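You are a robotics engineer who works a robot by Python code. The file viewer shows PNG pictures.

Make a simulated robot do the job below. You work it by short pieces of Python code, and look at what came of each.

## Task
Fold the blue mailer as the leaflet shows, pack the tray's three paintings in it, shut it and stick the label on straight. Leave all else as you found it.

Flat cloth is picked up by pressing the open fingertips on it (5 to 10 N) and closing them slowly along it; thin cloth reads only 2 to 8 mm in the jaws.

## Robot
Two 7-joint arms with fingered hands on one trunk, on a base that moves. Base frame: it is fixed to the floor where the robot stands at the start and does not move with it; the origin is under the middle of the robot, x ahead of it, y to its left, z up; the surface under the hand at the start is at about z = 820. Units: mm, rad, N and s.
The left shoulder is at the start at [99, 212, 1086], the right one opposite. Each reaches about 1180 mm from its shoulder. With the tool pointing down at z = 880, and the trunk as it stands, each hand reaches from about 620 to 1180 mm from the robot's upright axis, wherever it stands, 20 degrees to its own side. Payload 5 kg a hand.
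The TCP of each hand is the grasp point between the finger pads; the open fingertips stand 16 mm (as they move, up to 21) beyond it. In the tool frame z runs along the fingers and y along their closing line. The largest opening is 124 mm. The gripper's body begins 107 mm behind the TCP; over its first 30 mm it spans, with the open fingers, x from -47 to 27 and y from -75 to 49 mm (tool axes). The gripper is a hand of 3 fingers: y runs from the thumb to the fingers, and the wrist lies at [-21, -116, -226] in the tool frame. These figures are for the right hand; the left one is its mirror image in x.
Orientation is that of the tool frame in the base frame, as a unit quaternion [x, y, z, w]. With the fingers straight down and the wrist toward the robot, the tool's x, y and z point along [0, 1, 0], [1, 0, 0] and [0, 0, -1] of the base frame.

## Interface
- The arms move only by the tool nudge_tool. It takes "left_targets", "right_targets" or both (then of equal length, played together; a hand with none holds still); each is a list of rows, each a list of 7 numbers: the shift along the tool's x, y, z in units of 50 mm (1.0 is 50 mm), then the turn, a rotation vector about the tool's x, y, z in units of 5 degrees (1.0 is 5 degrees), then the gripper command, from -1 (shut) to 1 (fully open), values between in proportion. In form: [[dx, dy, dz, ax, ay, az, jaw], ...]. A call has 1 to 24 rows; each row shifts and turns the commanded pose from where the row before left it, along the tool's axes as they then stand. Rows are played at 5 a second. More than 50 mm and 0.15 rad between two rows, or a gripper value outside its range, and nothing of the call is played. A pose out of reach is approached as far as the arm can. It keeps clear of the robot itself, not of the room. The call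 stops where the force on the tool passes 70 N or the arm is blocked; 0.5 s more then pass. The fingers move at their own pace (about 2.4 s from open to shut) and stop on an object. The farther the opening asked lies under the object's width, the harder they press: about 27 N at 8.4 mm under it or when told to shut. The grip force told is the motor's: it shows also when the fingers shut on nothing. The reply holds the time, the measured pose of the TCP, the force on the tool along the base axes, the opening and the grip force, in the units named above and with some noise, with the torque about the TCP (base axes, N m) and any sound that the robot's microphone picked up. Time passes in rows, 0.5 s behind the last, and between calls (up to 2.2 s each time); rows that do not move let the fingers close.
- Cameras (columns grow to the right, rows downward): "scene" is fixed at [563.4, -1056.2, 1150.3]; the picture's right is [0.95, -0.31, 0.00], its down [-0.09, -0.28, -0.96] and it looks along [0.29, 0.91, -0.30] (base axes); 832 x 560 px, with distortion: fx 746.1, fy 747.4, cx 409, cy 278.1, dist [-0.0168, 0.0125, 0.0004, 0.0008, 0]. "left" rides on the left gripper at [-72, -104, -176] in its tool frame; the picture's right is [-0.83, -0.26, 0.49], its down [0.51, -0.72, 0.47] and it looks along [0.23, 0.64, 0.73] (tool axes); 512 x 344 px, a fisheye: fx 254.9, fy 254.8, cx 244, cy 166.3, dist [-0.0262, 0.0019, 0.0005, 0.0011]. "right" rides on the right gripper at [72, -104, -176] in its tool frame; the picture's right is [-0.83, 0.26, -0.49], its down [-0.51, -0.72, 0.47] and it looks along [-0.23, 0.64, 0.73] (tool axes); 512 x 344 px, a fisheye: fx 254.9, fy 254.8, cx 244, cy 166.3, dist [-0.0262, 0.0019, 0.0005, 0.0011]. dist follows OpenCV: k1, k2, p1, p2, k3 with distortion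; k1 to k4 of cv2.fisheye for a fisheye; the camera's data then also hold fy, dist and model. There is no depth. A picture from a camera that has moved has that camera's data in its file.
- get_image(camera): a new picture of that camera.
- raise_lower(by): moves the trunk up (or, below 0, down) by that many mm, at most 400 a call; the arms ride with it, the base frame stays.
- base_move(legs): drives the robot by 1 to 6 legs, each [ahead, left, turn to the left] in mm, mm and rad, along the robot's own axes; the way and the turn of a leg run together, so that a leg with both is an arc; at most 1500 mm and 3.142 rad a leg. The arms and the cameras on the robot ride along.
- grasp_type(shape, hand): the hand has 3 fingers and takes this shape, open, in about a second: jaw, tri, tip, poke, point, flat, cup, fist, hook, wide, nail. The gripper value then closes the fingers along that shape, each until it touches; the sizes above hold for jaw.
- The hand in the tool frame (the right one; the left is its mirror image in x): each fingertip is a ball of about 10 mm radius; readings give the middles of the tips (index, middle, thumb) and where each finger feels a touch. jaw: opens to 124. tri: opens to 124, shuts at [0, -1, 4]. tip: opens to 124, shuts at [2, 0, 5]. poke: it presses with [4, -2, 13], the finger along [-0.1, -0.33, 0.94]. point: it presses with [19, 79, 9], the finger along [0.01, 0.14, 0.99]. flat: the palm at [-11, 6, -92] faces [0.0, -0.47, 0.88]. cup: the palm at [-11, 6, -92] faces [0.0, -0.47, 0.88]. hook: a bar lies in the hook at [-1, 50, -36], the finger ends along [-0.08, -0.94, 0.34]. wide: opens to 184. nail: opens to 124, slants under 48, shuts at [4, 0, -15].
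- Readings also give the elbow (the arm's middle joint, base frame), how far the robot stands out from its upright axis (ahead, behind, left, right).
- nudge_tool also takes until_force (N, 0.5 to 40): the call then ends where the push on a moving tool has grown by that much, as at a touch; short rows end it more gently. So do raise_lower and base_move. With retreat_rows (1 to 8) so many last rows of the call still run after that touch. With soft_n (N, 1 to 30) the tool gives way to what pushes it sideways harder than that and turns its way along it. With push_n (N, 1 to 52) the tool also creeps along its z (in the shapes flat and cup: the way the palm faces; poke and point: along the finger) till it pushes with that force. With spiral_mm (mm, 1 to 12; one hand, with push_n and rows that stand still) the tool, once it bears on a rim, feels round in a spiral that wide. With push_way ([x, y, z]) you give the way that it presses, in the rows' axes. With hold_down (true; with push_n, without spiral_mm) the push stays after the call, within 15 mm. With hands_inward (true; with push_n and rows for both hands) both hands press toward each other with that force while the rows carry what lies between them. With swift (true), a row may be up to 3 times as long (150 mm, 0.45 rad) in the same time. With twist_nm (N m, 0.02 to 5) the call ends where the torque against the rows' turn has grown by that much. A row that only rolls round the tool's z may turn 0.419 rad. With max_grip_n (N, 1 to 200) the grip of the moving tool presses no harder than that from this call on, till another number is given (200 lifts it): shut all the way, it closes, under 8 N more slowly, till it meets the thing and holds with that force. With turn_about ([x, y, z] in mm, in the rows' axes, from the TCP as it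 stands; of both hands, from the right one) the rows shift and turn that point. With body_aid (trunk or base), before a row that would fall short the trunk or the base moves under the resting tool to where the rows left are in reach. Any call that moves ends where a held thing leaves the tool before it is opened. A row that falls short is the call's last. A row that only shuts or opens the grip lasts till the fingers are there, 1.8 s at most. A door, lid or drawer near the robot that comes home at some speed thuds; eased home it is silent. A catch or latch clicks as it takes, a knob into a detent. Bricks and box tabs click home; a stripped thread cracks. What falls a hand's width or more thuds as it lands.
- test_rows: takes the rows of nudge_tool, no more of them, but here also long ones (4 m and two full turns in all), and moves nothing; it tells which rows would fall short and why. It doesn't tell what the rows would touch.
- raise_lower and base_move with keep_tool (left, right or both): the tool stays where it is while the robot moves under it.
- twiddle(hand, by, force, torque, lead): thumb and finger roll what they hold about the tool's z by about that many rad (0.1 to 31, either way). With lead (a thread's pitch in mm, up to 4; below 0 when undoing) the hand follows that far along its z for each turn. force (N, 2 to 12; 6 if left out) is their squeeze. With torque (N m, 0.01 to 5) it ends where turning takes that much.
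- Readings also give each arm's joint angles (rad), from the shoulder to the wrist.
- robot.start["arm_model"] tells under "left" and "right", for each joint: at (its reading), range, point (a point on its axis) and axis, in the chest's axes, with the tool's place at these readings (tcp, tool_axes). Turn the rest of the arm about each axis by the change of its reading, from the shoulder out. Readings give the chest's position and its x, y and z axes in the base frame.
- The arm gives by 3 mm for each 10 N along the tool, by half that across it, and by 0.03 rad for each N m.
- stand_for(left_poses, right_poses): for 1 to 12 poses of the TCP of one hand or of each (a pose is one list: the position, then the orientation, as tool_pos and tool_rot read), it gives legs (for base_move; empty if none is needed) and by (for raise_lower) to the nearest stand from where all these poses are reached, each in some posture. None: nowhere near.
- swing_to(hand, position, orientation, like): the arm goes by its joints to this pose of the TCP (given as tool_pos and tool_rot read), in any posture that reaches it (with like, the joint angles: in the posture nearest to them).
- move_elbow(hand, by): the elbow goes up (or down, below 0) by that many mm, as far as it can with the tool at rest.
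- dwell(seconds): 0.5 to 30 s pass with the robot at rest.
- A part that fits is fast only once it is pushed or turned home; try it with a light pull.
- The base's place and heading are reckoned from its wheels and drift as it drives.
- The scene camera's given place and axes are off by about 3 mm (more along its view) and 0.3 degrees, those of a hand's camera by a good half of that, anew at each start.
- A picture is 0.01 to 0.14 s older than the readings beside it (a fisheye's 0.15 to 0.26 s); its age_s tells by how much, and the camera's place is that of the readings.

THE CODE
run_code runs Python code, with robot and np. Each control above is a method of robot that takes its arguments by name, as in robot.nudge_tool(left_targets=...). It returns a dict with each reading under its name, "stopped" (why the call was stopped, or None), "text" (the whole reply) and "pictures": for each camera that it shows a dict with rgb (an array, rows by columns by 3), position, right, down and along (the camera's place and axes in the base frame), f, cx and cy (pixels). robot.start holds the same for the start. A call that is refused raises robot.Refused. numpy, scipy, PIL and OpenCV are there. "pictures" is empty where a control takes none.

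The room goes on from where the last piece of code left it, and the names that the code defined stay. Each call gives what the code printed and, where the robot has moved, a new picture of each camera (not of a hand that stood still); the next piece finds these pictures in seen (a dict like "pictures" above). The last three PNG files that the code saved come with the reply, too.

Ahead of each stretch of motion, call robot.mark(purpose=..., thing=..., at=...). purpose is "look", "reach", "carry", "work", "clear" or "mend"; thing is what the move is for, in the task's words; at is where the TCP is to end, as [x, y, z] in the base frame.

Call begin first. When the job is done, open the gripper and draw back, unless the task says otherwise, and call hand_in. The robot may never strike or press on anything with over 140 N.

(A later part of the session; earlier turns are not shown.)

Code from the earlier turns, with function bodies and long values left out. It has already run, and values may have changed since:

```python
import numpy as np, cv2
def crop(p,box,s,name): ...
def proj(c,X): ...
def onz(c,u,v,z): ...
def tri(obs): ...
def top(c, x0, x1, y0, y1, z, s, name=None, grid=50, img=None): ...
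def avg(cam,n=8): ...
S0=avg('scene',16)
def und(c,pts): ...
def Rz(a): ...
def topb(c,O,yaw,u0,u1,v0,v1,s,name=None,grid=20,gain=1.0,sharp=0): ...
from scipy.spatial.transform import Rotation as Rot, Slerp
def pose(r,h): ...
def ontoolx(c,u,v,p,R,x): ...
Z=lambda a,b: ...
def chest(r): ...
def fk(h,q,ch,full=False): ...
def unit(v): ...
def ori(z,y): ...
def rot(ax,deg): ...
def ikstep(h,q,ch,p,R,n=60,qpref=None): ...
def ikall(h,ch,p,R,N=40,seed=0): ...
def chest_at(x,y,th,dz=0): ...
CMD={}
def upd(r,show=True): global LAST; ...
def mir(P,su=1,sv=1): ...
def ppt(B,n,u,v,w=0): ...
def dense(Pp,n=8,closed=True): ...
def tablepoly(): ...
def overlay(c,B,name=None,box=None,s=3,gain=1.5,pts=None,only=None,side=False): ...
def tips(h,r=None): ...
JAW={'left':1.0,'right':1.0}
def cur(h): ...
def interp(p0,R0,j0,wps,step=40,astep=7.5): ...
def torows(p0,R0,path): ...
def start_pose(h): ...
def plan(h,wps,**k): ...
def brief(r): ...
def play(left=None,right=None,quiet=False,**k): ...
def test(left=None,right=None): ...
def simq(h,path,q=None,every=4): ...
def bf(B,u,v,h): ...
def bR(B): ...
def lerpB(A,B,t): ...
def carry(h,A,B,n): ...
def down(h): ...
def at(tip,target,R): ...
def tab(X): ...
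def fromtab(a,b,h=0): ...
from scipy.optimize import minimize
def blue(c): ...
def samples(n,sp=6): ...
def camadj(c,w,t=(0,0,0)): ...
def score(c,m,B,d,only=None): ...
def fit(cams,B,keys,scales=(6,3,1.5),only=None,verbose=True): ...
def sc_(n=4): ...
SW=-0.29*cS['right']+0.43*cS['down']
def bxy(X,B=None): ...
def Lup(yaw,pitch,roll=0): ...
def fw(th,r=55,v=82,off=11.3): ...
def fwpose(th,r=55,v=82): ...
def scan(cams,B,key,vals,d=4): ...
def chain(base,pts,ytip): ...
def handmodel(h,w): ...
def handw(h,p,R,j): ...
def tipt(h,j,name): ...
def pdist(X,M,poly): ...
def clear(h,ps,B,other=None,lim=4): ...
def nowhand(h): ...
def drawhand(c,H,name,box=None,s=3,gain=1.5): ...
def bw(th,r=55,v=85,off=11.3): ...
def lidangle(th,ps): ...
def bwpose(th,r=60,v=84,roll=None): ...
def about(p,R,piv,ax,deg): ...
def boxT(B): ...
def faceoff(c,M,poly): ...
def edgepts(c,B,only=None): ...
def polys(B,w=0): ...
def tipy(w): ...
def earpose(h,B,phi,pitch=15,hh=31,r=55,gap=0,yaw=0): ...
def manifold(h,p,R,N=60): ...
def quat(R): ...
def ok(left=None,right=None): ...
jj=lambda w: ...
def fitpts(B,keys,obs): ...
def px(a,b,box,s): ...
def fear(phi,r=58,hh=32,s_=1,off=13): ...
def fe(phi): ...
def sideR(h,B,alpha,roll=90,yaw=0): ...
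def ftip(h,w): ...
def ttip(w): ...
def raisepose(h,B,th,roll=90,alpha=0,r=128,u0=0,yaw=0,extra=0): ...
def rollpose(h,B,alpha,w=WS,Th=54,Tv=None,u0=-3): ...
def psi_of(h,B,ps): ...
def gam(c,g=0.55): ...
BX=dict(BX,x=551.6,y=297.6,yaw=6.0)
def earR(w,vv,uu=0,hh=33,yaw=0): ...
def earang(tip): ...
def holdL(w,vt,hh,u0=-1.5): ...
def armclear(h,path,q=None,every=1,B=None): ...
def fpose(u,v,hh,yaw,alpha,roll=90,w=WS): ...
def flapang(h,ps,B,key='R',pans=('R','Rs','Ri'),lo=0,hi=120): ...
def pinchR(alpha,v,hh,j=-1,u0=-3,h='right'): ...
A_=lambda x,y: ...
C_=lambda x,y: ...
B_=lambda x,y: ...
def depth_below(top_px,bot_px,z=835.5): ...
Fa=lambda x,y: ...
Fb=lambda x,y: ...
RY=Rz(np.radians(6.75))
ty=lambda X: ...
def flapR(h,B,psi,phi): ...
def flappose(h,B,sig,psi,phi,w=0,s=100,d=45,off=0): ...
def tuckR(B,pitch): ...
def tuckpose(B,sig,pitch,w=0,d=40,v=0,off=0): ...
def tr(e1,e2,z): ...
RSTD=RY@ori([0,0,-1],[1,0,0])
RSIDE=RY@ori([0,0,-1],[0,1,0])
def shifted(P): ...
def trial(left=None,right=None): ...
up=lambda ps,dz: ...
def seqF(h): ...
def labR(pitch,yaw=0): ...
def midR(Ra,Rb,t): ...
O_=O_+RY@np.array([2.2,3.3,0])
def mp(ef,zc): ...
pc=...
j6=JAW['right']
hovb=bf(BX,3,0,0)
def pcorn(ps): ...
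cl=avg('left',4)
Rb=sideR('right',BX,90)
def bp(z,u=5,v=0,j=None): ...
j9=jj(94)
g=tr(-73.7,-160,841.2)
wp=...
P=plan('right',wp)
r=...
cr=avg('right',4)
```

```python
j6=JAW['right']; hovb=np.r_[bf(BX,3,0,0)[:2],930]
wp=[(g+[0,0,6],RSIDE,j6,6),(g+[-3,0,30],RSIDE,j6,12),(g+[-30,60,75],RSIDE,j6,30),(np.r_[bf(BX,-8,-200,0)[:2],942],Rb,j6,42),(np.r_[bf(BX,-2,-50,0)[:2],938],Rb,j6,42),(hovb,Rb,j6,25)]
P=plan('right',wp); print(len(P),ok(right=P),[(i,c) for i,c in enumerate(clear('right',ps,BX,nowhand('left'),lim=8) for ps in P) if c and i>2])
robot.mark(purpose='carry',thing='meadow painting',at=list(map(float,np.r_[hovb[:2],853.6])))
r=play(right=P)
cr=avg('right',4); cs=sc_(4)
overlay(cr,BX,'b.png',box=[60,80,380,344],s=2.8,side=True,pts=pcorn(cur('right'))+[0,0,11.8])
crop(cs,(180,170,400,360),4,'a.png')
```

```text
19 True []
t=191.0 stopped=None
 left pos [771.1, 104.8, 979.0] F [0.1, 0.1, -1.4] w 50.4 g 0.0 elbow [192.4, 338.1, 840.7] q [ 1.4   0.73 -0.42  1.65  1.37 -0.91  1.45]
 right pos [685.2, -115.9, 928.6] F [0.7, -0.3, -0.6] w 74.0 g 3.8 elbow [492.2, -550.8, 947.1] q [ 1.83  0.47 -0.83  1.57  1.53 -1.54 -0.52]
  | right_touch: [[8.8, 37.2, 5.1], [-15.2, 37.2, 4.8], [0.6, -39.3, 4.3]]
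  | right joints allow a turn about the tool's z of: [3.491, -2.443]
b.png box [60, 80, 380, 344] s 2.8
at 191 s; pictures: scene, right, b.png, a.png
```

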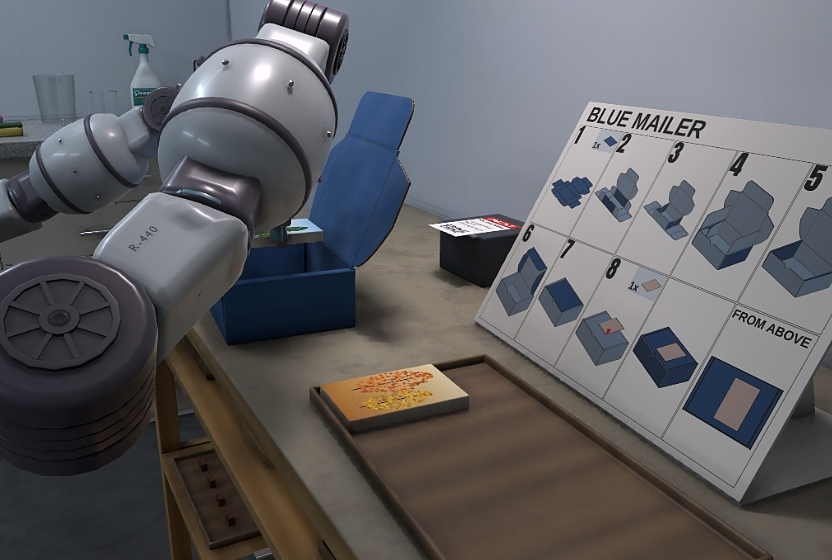

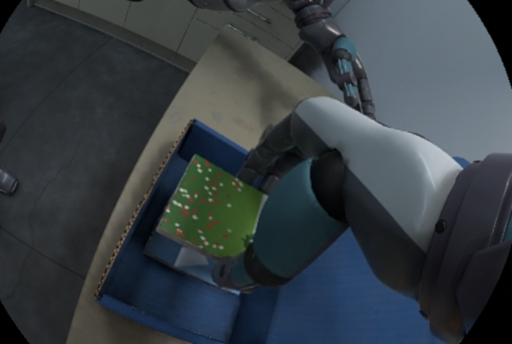

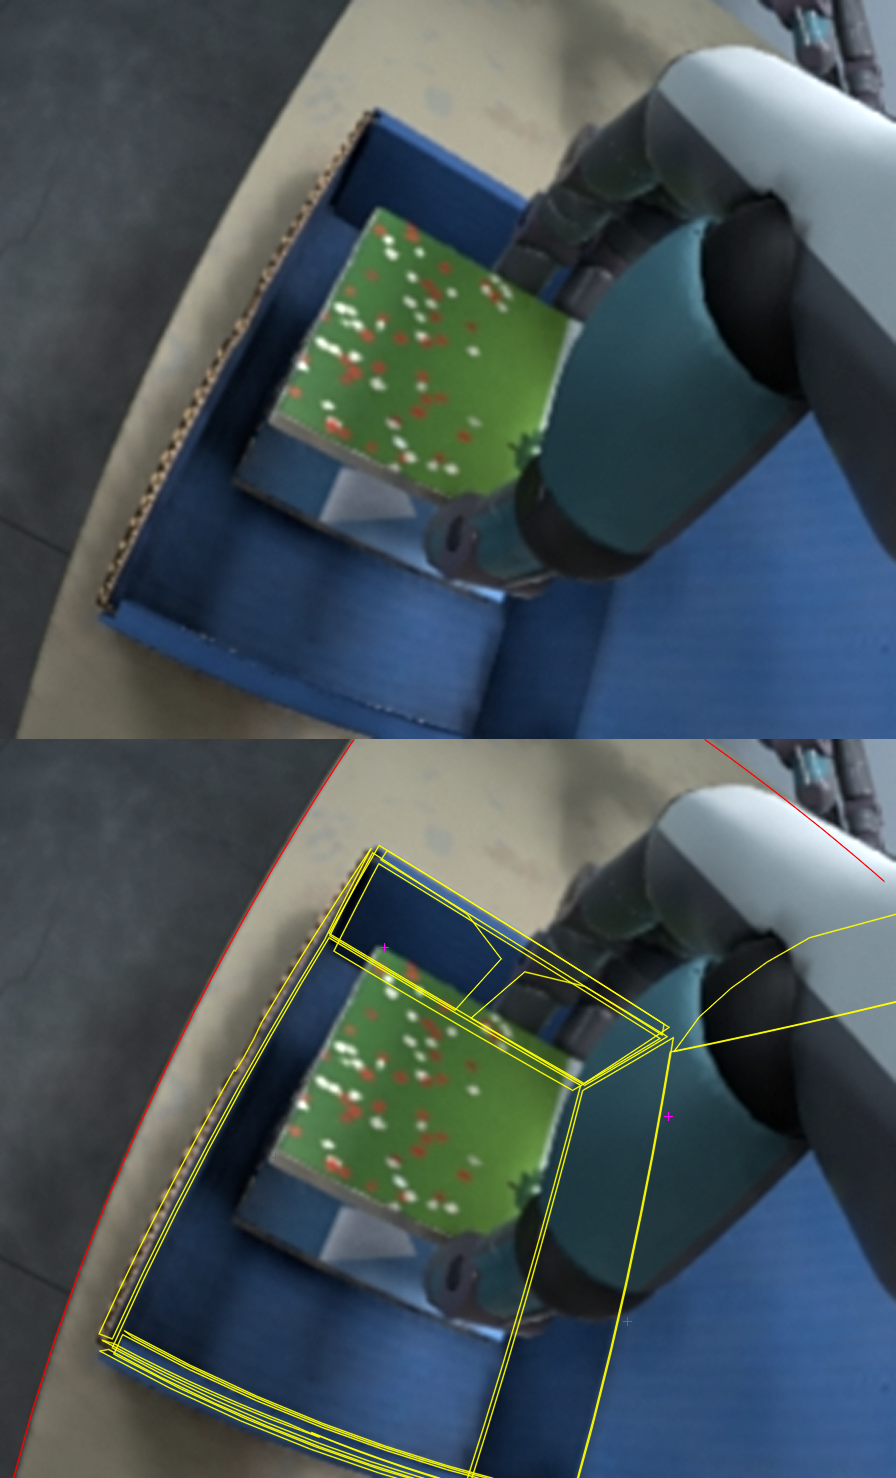

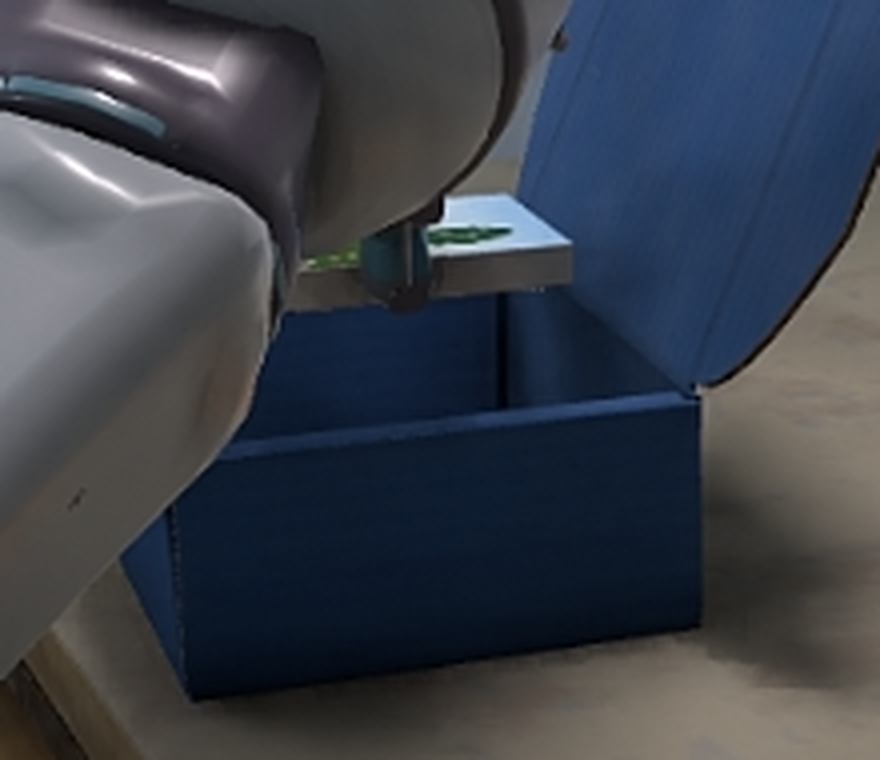

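```python
r=play(right=plan('right',[bp(908)+(12,),bp(870)+(20,),bp(857)+(7,)]),quiet=True); print(r['stopped'],r['right_ft_force'],cur('right')[0])
r=play(right=plan('right',[bp(853.6)+(2,)]),until_force=3,quiet=True); print(r['right_ft_force'],cur('right')[0])
r=play(right=[(start_pose('right')[0],Rb,j9)],quiet=True); print(r['right_grip_width'],r['stopped'])
cr=avg('right',4); topb(cr,bf(BX,0,0,26.9),np.radians(BX['yaw']),-100,100,-130,130,3,'a.png',grid=20,gain=1.5)
def ap(ef,zc,e1=-126.5): return (tr(e1,ef-57.3,zc+4.6),RSIDE,j9)
wp=[bp(872)+(12,),bp(922)+(26,),(np.r_[bf(BX,0,-120,0)[:2],932],Rb,j9,42),(ap(7,845)[0]+[-5,25,45],RSIDE,j9,42),ap(7,862)+(18,),ap(7,849)+(7,),ap(6,845)+(4,),ap(-4,844.8)+(5,),ap(-9,842.7)+(6,),ap(-19,842.5)+(5,),ap(-15,842.5)+(5,)]
P=plan('right',wp); print(len(P),ok(right=P),[(i,c) for i,c in enumerate(clear('right',ps,BX,nowhand('left'),lim=5) for ps in P) if c])
```

```text
None [0.5, -0.3, -0.4] [ 687.4 -114.6  856.1]
[-0.1, 0.8, 0.1] [ 687.8 -117.5  852.8]
95.0 None
27 True []
at 195 s; pictures: scene, right, a.png
```

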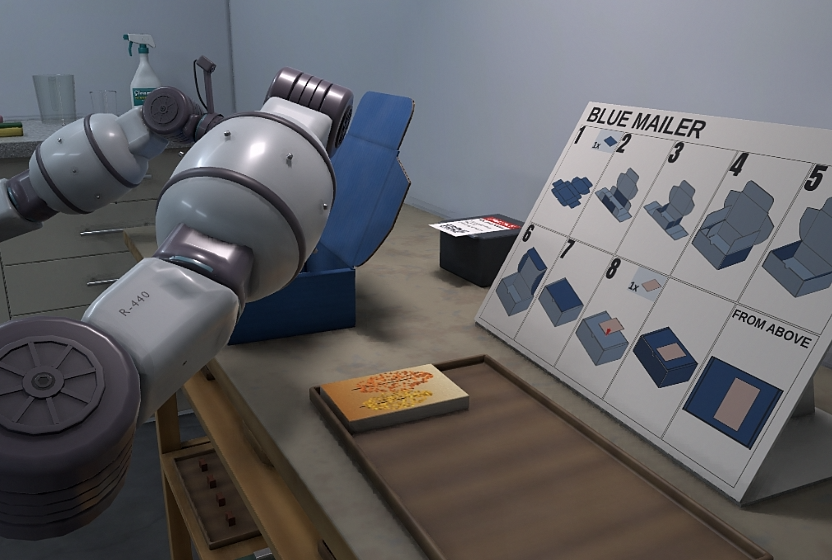

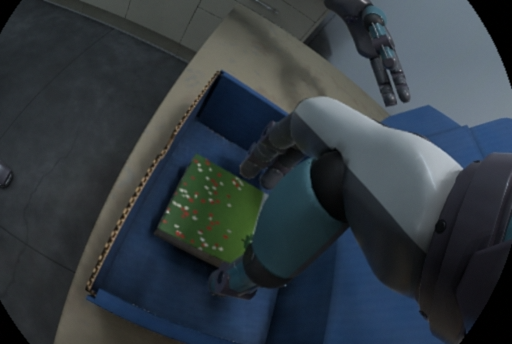

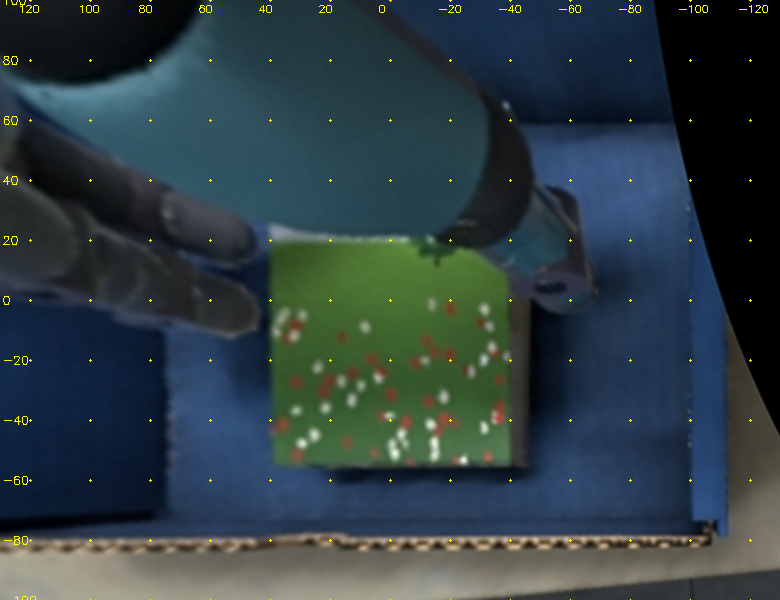

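```python
P=plan('right',wp[:5])
robot.mark(purpose='reach',thing='autumn painting',at=list(map(float,ap(-15,836)[0])))
r=play(right=P); print(ty(tips('right')))
cr=avg('right',4)
topb(cr,O_+[0,0,13.3],np.radians(6.75),-210,-40,-130,50,5,'b.png',grid=10,gain=1.4)
```

```text
t=198.1 stopped=None
 left pos [771.2, 104.5, 978.9] F [0.5, -0.6, 1.1] w 50.4 g 0.1 elbow [190.7, 337.4, 844.7] q [ 1.4   0.73 -0.42  1.65  1.37 -0.91  1.44]
 right pos [756.6, -440.8, 864.7] F [-0.1, -0.6, 0.5] w 95.5 g 0.1 elbow [406.7, -711.8, 941.5] q [ 1.68  0.83 -0.67  1.38  1.71 -1.68 -1.07]
  | right joints allow a turn about the tool's z of: [3.84, -1.92]
[[-134.4    5.5   36.8]
 [-110.5    5.7   37.5]
 [-125.9 -108.9   37.6]]
at 198 s; pictures: scene, right, b.png
```

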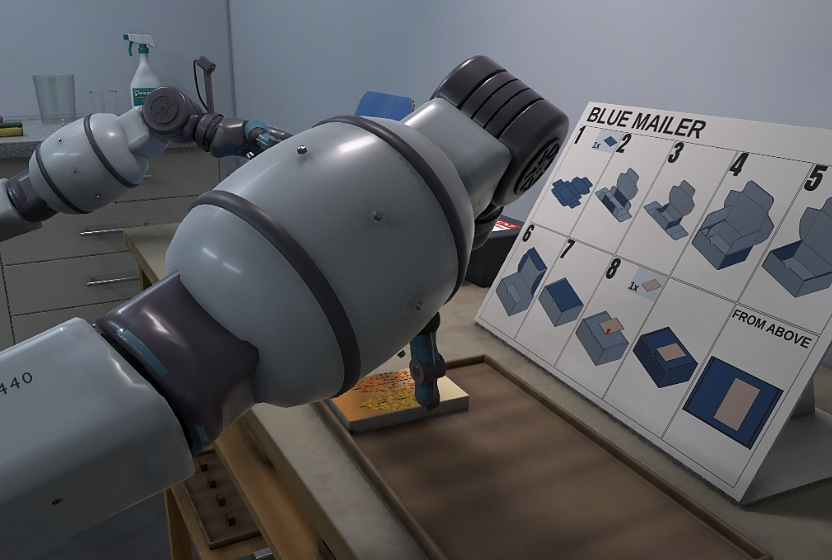

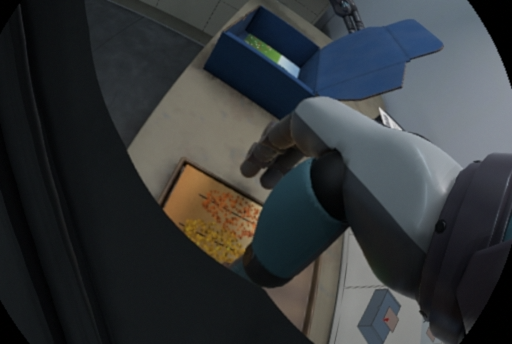

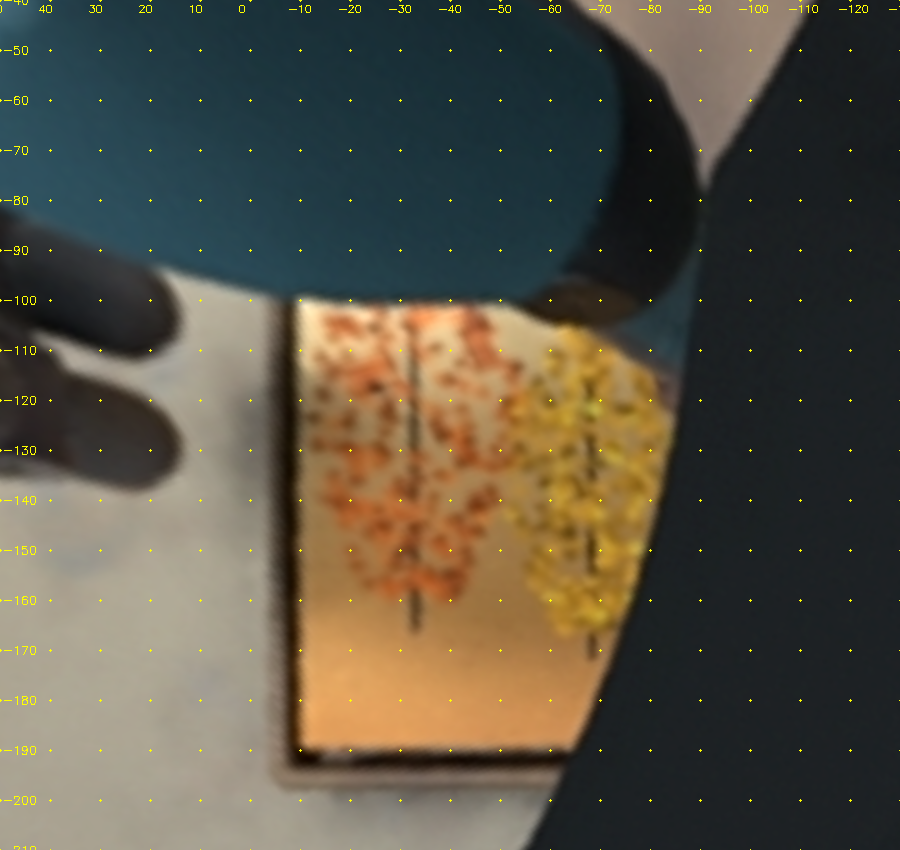

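```python
S0c=camadj(S0,SW); OW=O_-RY@np.array([2.2,3.3,0])
def samp(c,X): 
    uv=proj(c,X).astype(np.float32); return cv2.remap(c['rgb'].astype(np.float32),uv[...,0],uv[...,1],cv2.INTER_CUBIC)
E1,E2_=np.meshgrid(np.arange(-196,-104,0.5),np.arange(-66,-2,0.5),indexing='ij')
G=np.stack([E1,E2_,0*E1],-1)@RY.T
hp=lambda a:(cv2.GaussianBlur(a,(0,0),1.6)-cv2.GaussianBlur(a,(0,0),10))[...,1]
mask=(E1>-184)&(E2_<-7)&(E2_>-66+np.clip((-165-E1)*0.5,0,20))
T_=hp(samp(S0c,G+OW+[0,0,12.8]))[mask]
def ncc(x):
    a=hp(samp(cr,G+O_+RY@np.array([x[0],x[1],0])+[0,0,12.8+x[2]]))[mask]; return -np.corrcoef(a,T_)[0,1]
for z0 in (-4,0,4):
    res=minimize(ncc,[-3,-5-z0*0.4,z0],method='Nelder-Mead',options=dict(initial_simplex=np.array([-3,-5-z0*0.4,z0])+np.vstack([np.zeros(3),np.eye(3)*1.5]))); print(res.x.round(1),round(res.fun,3))
print(cr['position'],cur('right')[0],cur('right')[1].T@(cr['position']-cur('right')[0]), np.degrees(Rot.from_matrix(cur('right')[1]@RSIDE.T).as_rotvec()))
Bh=fit([cr],BX,['x','y','yaw'])
overlay(cr,BX,'a.png',box=[190,0,460,130],s=5,side=True)
topb(cr,O_+[0,0,8.3],np.radians(6.75),-210,30,-200,50,4,'b.png',grid=10,gain=1.6)
```

```text
[-1.9 -0.3 -7.9] -0.86
[-1.8 -0.3 -7.9] -0.86
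[-1.9 -0.4 -7.8] -0.86
[ 696.8 -551.4 1040.2] [ 756.6 -440.8  864.7] [  72.54 -102.56 -175.58] [ 0.11  0.12 -0.1 ]
{'x': 683.0, 'y': -127.6, 'yaw': 5.2} score 187
a.png box [190, 0, 460, 130] s 5
at 198 s; pictures: a.png, b.png
```

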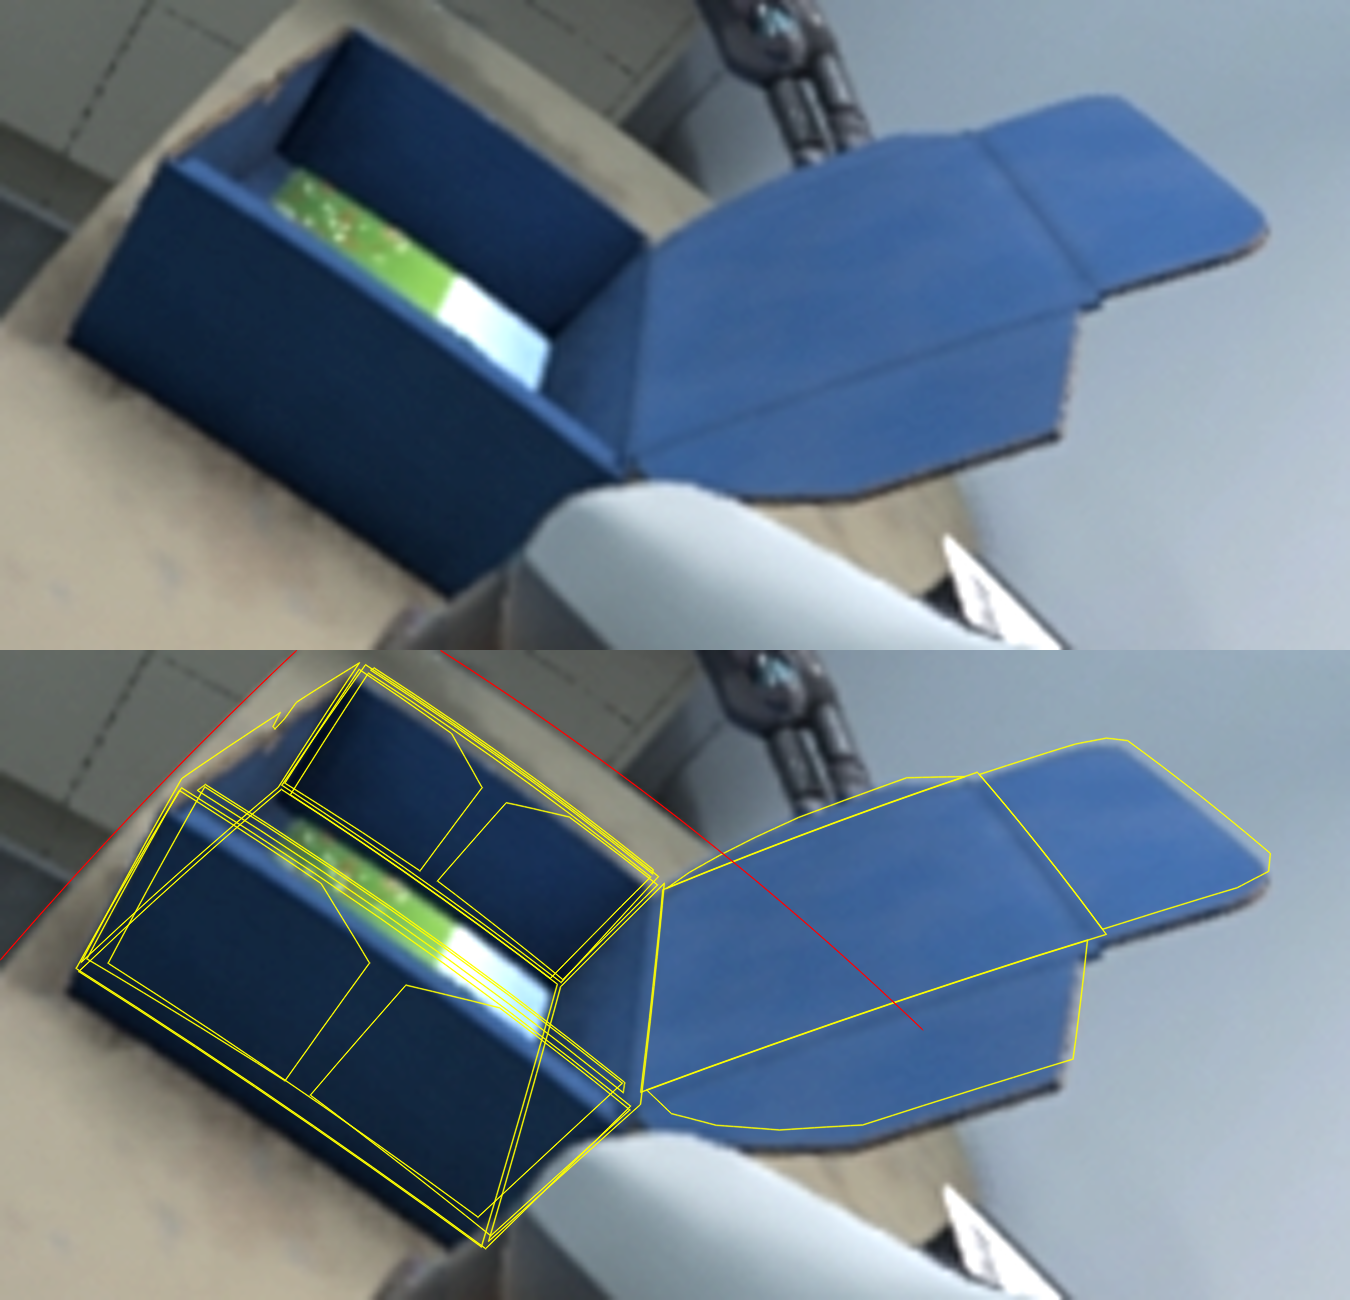

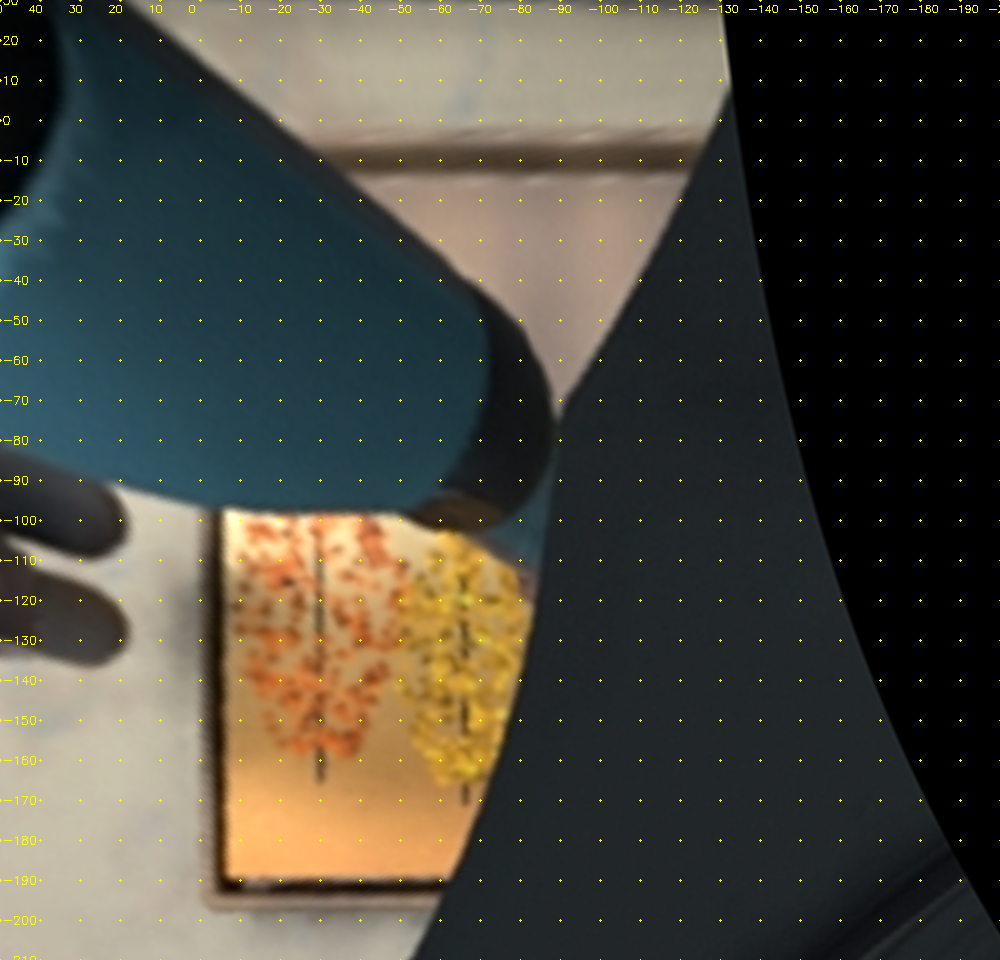

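```python
E1c=-127.5
wp=[ap(7,849,E1c)+(7,),ap(6,845,E1c)+(4,),ap(-4,844.8,E1c)+(5,),ap(-9,842.7,E1c)+(6,),ap(-20,842.5,E1c)+(5,),ap(-15.5,842.5,E1c)+(5,)]
P=plan('right',wp)
robot.mark(purpose='work',thing='autumn painting',at=list(map(float,P[-1][0])))
r=play(right=P); print(ty(tips('right')))
cr=avg('right',4); cs=sc_(4)
topb(cr,O_+[0,0,13.3],np.radians(6.75),-210,-40,-130,50,5,'b.png',grid=10,gain=1.4)
topb(cs,OW+[0,0,12.8],np.radians(6.75),-210,-40,-150,30,5,'a.png',grid=10,gain=1.6)
```

```text
t=200.7 stopped=None
 left pos [770.8, 105.2, 978.9] F [0.0, -0.3, -0.2] w 50.4 g 0.1 elbow [190.7, 338.8, 843.1] q [ 1.4   0.73 -0.42  1.65  1.37 -0.91  1.45]
 right pos [757.4, -461.6, 848.6] F [-0.7, 2.2, 5.1] w 94.9 g 0.1 elbow [393.8, -724.1, 937.0] q [ 1.66  0.86 -0.68  1.36  1.73 -1.66 -1.12]
  | right_touch: [-, [-21.6, 56.0, 15.2], -]
  | right joints allow a turn about the tool's z of: [3.84, -1.92]
[[-136.2  -15.3   21.1]
 [-112.   -15.3   21.8]
 [-127.3 -129.7   21. ]]
at 201 s; pictures: scene, right, b.png, a.png
```

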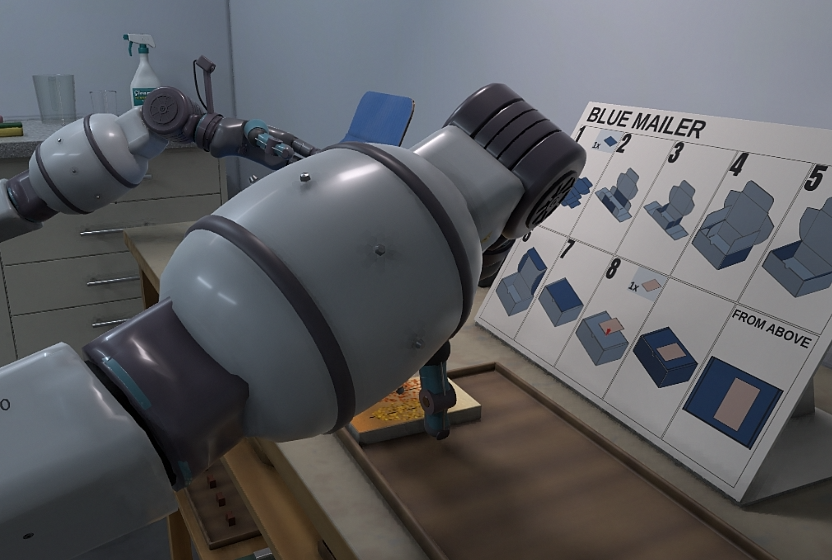

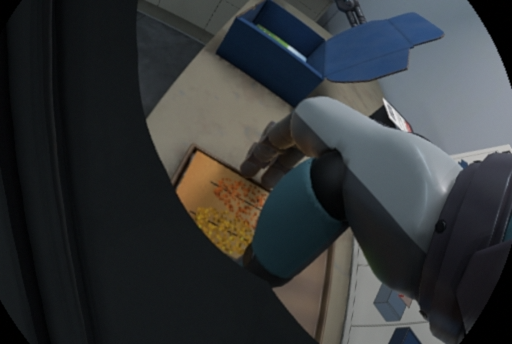

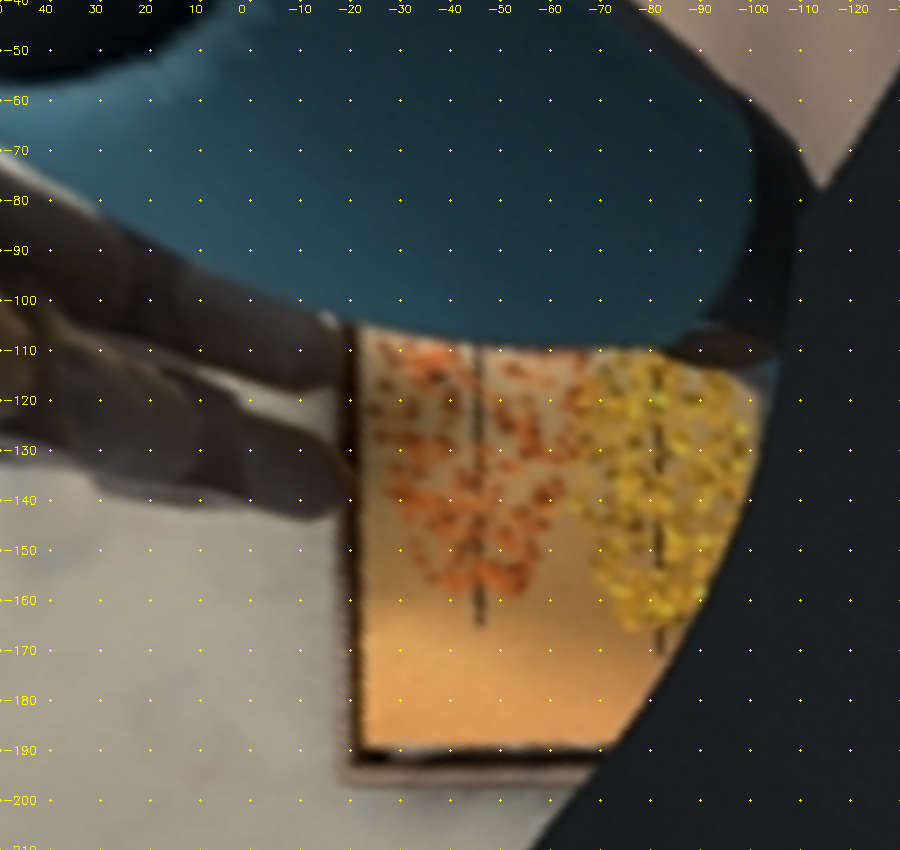

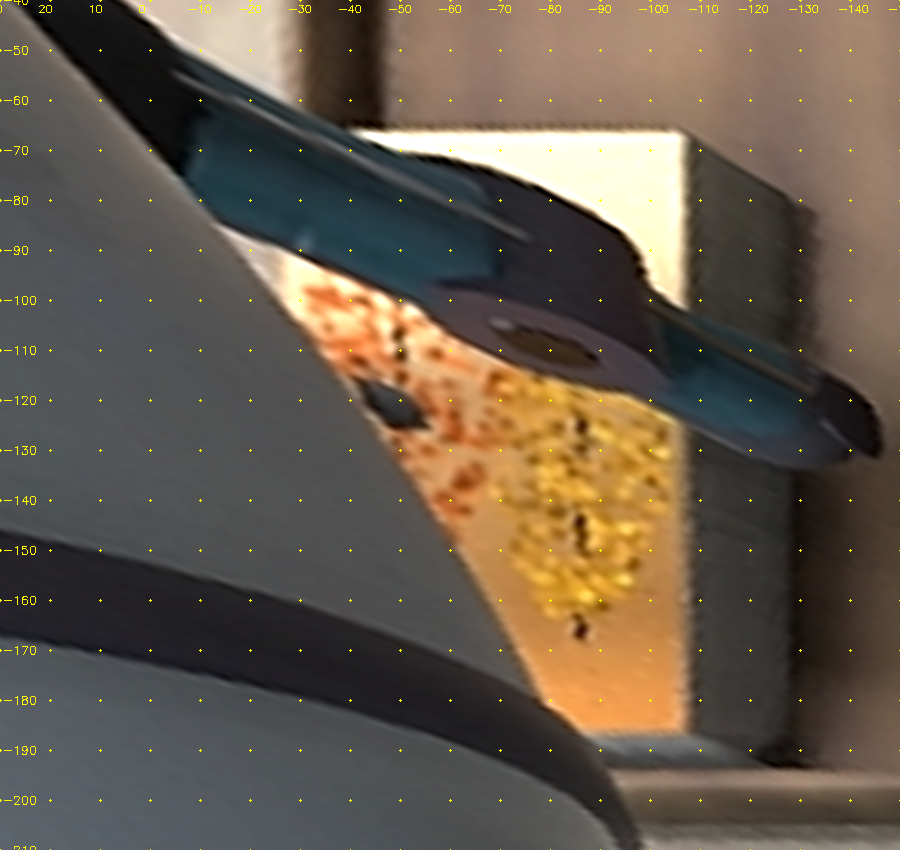

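```python
ZO=847
wp=[ap(-14.5,ZO,E1c)+(5,),ap(-27,ZO,E1c)+(4.5,),ap(-32,ZO-2,E1c)+(6,),ap(-43,ZO-2,E1c)+(5.5,),ap(-38.5,ZO-2,E1c)+(5,)]
P=plan('right',wp)
robot.mark(purpose='mend',thing='autumn painting',at=list(map(float,P[-1][0])))
r=play(right=P); print(ty(tips('right')))
cr=avg('right',4); cs=sc_(4)
topb(cr,O_+[0,0,15.3],np.radians(6.75),-210,-40,-150,30,5,'b.png',grid=10,gain=1.4)
topb(cs,OW+[0,0,12.8],np.radians(6.75),-210,-40,-170,10,5,'a.png',grid=10,gain=1.6)
```

```text
t=202.7 stopped=None
 left pos [771.2, 105.0, 978.6] F [-0.2, -0.2, 0.0] w 50.4 g 0.1 elbow [193.9, 337.7, 842.1] q [ 1.4   0.73 -0.42  1.65  1.37 -0.91  1.45]
 right pos [760.5, -486.6, 848.3] F [-0.3, 0.0, 0.5] w 95.0 g 0.0 elbow [394.4, -727.7, 942.4] q [ 1.66  0.88 -0.67  1.33  1.73 -1.69 -1.15]
  | right_touch: [[9.3, 49.1, 9.1], -, -]
  | right joints allow a turn about the tool's z of: [4.014, -1.92]
[[-136.5  -39.4   21.7]
 [-112.9  -39.3   21. ]
 [-127.4 -154.9   21.4]]
at 203 s; pictures: scene, right, b.png, a.png
```

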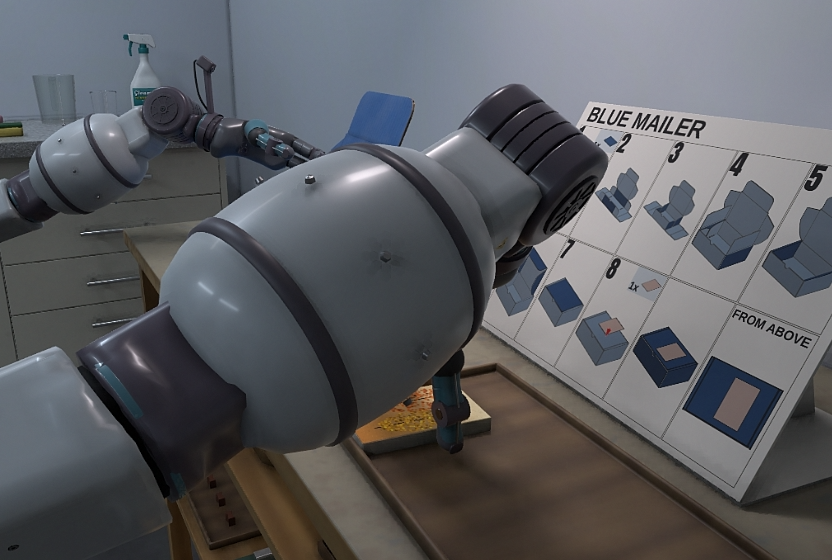

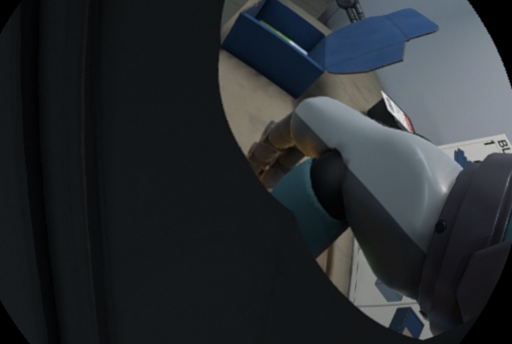

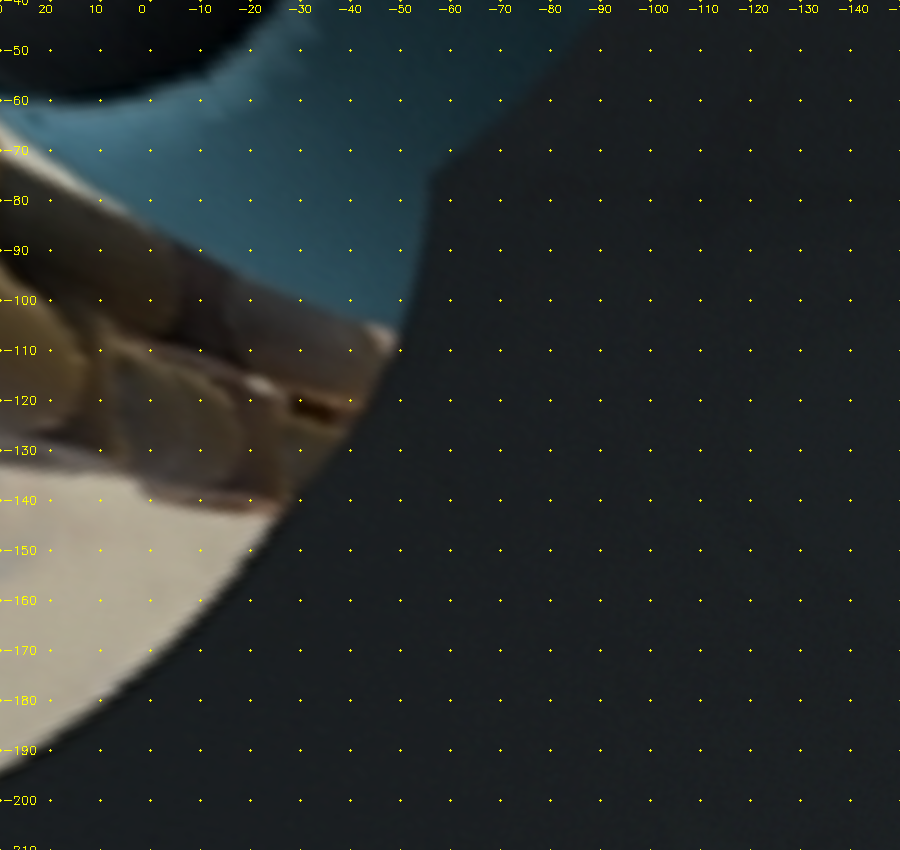

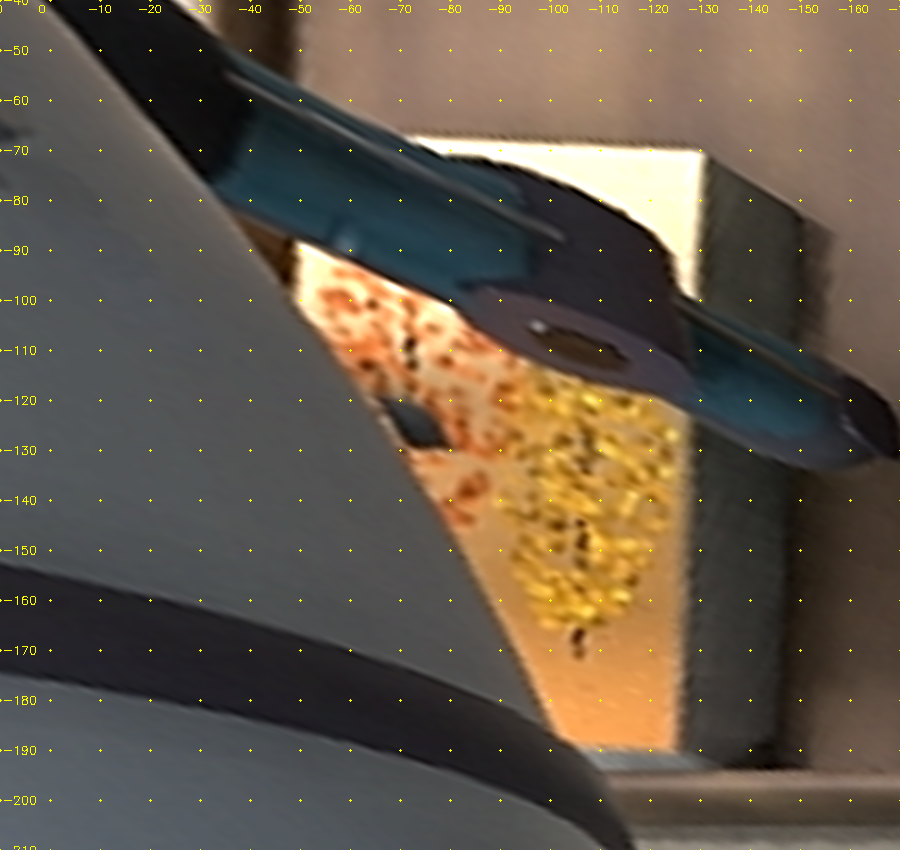

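```python
E1c=-129
robot.mark(purpose='reach',thing='autumn painting',at=list(map(float,ap(-32,837,E1c)[0])))
r=play(right=plan('right',[ap(-35,843.5,E1c)+(4,),ap(-34.5,834.5,E1c)+(2,)]),until_force=2.5,quiet=True); print(ty(tips('right')),r['right_ft_force'],r.get('right_touch'))
p,R=cur('right'); CMD.pop('right',None)
zt=p[2]
if zt<844.5:
    g=tr(E1c,-89.5,zt+0.7)
    r=play(right=[(g,RSIDE,jj(80)),(g,RSIDE,jj(66)),(g,RSIDE,jj(66))],max_grip_n=4); print(ty(tips('right')))
cs=sc_(4); topb(cs,OW+[0,0,12.8],np.radians(6.75),-210,20,-170,10,4,'a.png',grid=10,gain=1.6)
```

```text
t=204.8 stopped=stopped in row 7 (right hand): the force on the tool changed by as much as was asked; the commanded pose now lies on the row's line, as far along as the tool got
 left pos [771.0, 105.0, 978.8] F [-0.5, 0.3, 0.1] w 50.4 g 0.1 elbow [193.9, 337.7, 842.1] q [ 1.4   0.73 -0.42  1.65  1.37 -0.91  1.45]
 right pos [758.4, -482.4, 841.1] F [-0.1, 0.0, 1.2] w 95.1 g 0.1 elbow [393.4, -729.1, 936.0] q [ 1.64  0.88 -0.66  1.34  1.73 -1.67 -1.15]
  | right_touch: [-, [-9.8, 56.8, 16.0], -]
  | right joints allow a turn about the tool's z of: [4.014, -1.92]
  | stopped in row 7 (right hand): the force on the tool changed by as much as was asked; the commanded pose now lies on the row's line, as far along as the tool got
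[[-138.1  -35.    14.6]
 [-113.5  -35.2   13.3]
 [-129.  -150.5   14.1]] [-0.1, 0.0, 1.2] [None, [-9.8, 56.8, 16.0], None]
t=206.3 stopped=None
 left pos [771.2, 104.9, 978.8] F [-0.3, -0.5, 0.4] w 50.4 g 0.0 elbow [193.9, 337.7, 842.1] q [ 1.4   0.73 -0.42  1.65  1.37 -0.91  1.45]
 right pos [757.8, -479.3, 841.7] F [-0.6, 0.0, -0.7] w 74.6 g 4.1 elbow [392.0, -727.1, 936.3] q [ 1.64  0.88 -0.67  1.35  1.72 -1.67 -1.14]
  | left_mean force: [-0.02, 0.09, 0.35]
  | right_mean force: [0.06, 0.02, 0.29]
  | right_touch: [[8.9, 38.1, 4.8], [-14.8, 36.6, 6.0], [-0.2, -40.3, 3.8]]
  | right joints allow a turn about the tool's z of: [4.014, -1.92]
[[-137.7  -43.    14.5]
 [-114.9  -42.7   13.7]
 [-130.  -137.7   15.3]]
at 206 s; pictures: scene, right, a.png
```

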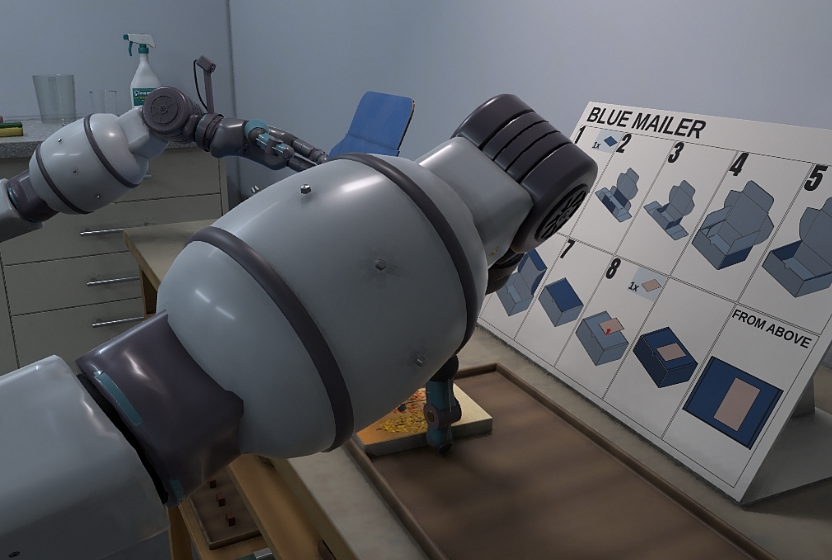

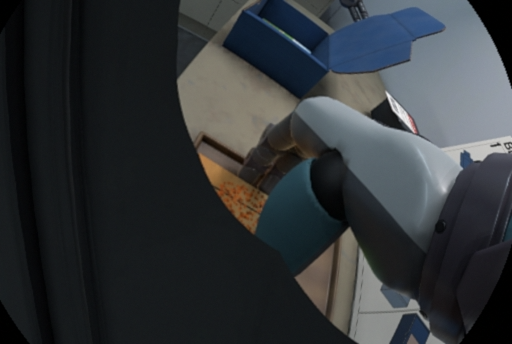

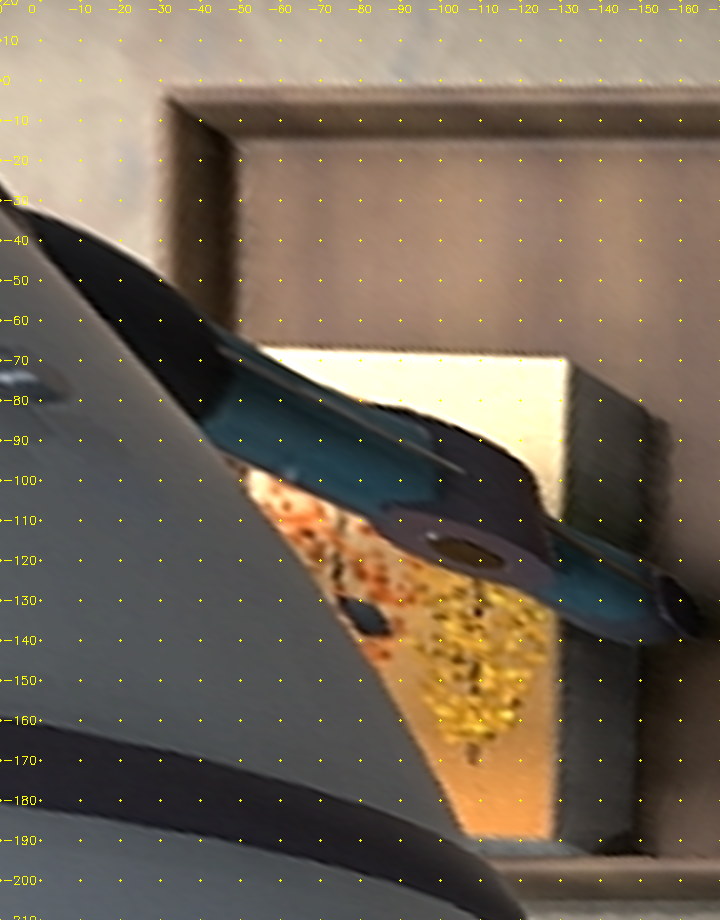

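```python
j6=JAW['right']; e2v=RY[:,1]; e1v=RY[:,0]
g2=g+33.5*e2v+1.5*e1v+[0,0,0.3]
P=plan('right',[(g+7*e2v+1.5*e1v+[0,0,0.3],RSIDE,j6,7),(g2,RSIDE,j6,7)])
robot.mark(purpose='mend',thing='tray',at=list(map(float,g2)))
r=play(right=P,quiet=True); print(r['stopped'],r['right_ft_force'],r['right_grip_width'],r.get('right_touch'))
Rb2=Rz(np.radians(2))@Rb
hovb=np.r_[bf(BX,3,0,0)[:2],930]
wp=[(g2-2*e2v+[0,0,5],RSIDE,j6,6),(g2-2*e2v+[0,0,28],RSIDE,j6,12),(g2+[-15,40,75],RSIDE,j6,28),(np.r_[bf(BX,-6,-190,0)[:2],942],Rb2,j6,42),(np.r_[bf(BX,-2,-50,0)[:2],936],Rb2,j6,42),(hovb+[0,-8,2],Rb2,j6,25),(hovb,Rb2,j6,25)]
P=plan('right',wp); good=ok(right=P); print(len(P),good,[(i,c) for i,c in enumerate(clear('right',ps,BX,nowhand('left'),lim=8) for ps in P) if c and i>2])
if good and not r['stopped']:
    robot.mark(purpose='carry',thing='autumn painting',at=list(map(float,np.r_[hovb[:2],866])))
    r=play(right=P)
cr=avg('right',4); cs=sc_(4)
overlay(cr,BX,'b.png',box=[60,80,380,344],s=2.8,side=True,pts=pcorn(cur('right'))+[0,0,12.8])
print('tray corner',ty(onz(cs,*Fb(617,245),822.7)))
crop(np.hstack([S0['rgb'][330:560,290:760],cs['rgb'][330:560,290:760]]),(0,0,940,230),2,'a.png')
```

```text
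None [-0.1, -1.4, 2.4] 72.7 [[9.7, 36.9, 5.4], [-15.0, 47.5, 6.8], [0.1, -40.6, 3.0]]
16 True []
t=211.5 stopped=None
 left pos [771.2, 104.8, 978.9] F [0.6, -0.4, -0.6] w 50.4 g 0.0 elbow [192.8, 337.6, 845.7] q [ 1.4   0.73 -0.42  1.65  1.37 -0.91  1.45]
 right pos [684.3, -116.6, 929.2] F [0.4, 0.4, -0.8] w 72.5 g 4.1 elbow [489.4, -543.6, 945.3] q [ 1.83  0.46 -0.83  1.55  1.55 -1.56 -0.56]
  | right_touch: [[8.9, 37.0, 5.1], [-15.1, 36.0, 5.6], [0.7, -39.9, 3.9]]
  | right joints allow a turn about the tool's z of: [3.84, -2.269]
b.png box [60, 80, 380, 344] s 2.8
tray corner [-2.2 -3.3  0. ]
at 211 s; pictures: scene, right, b.png, a.png
```

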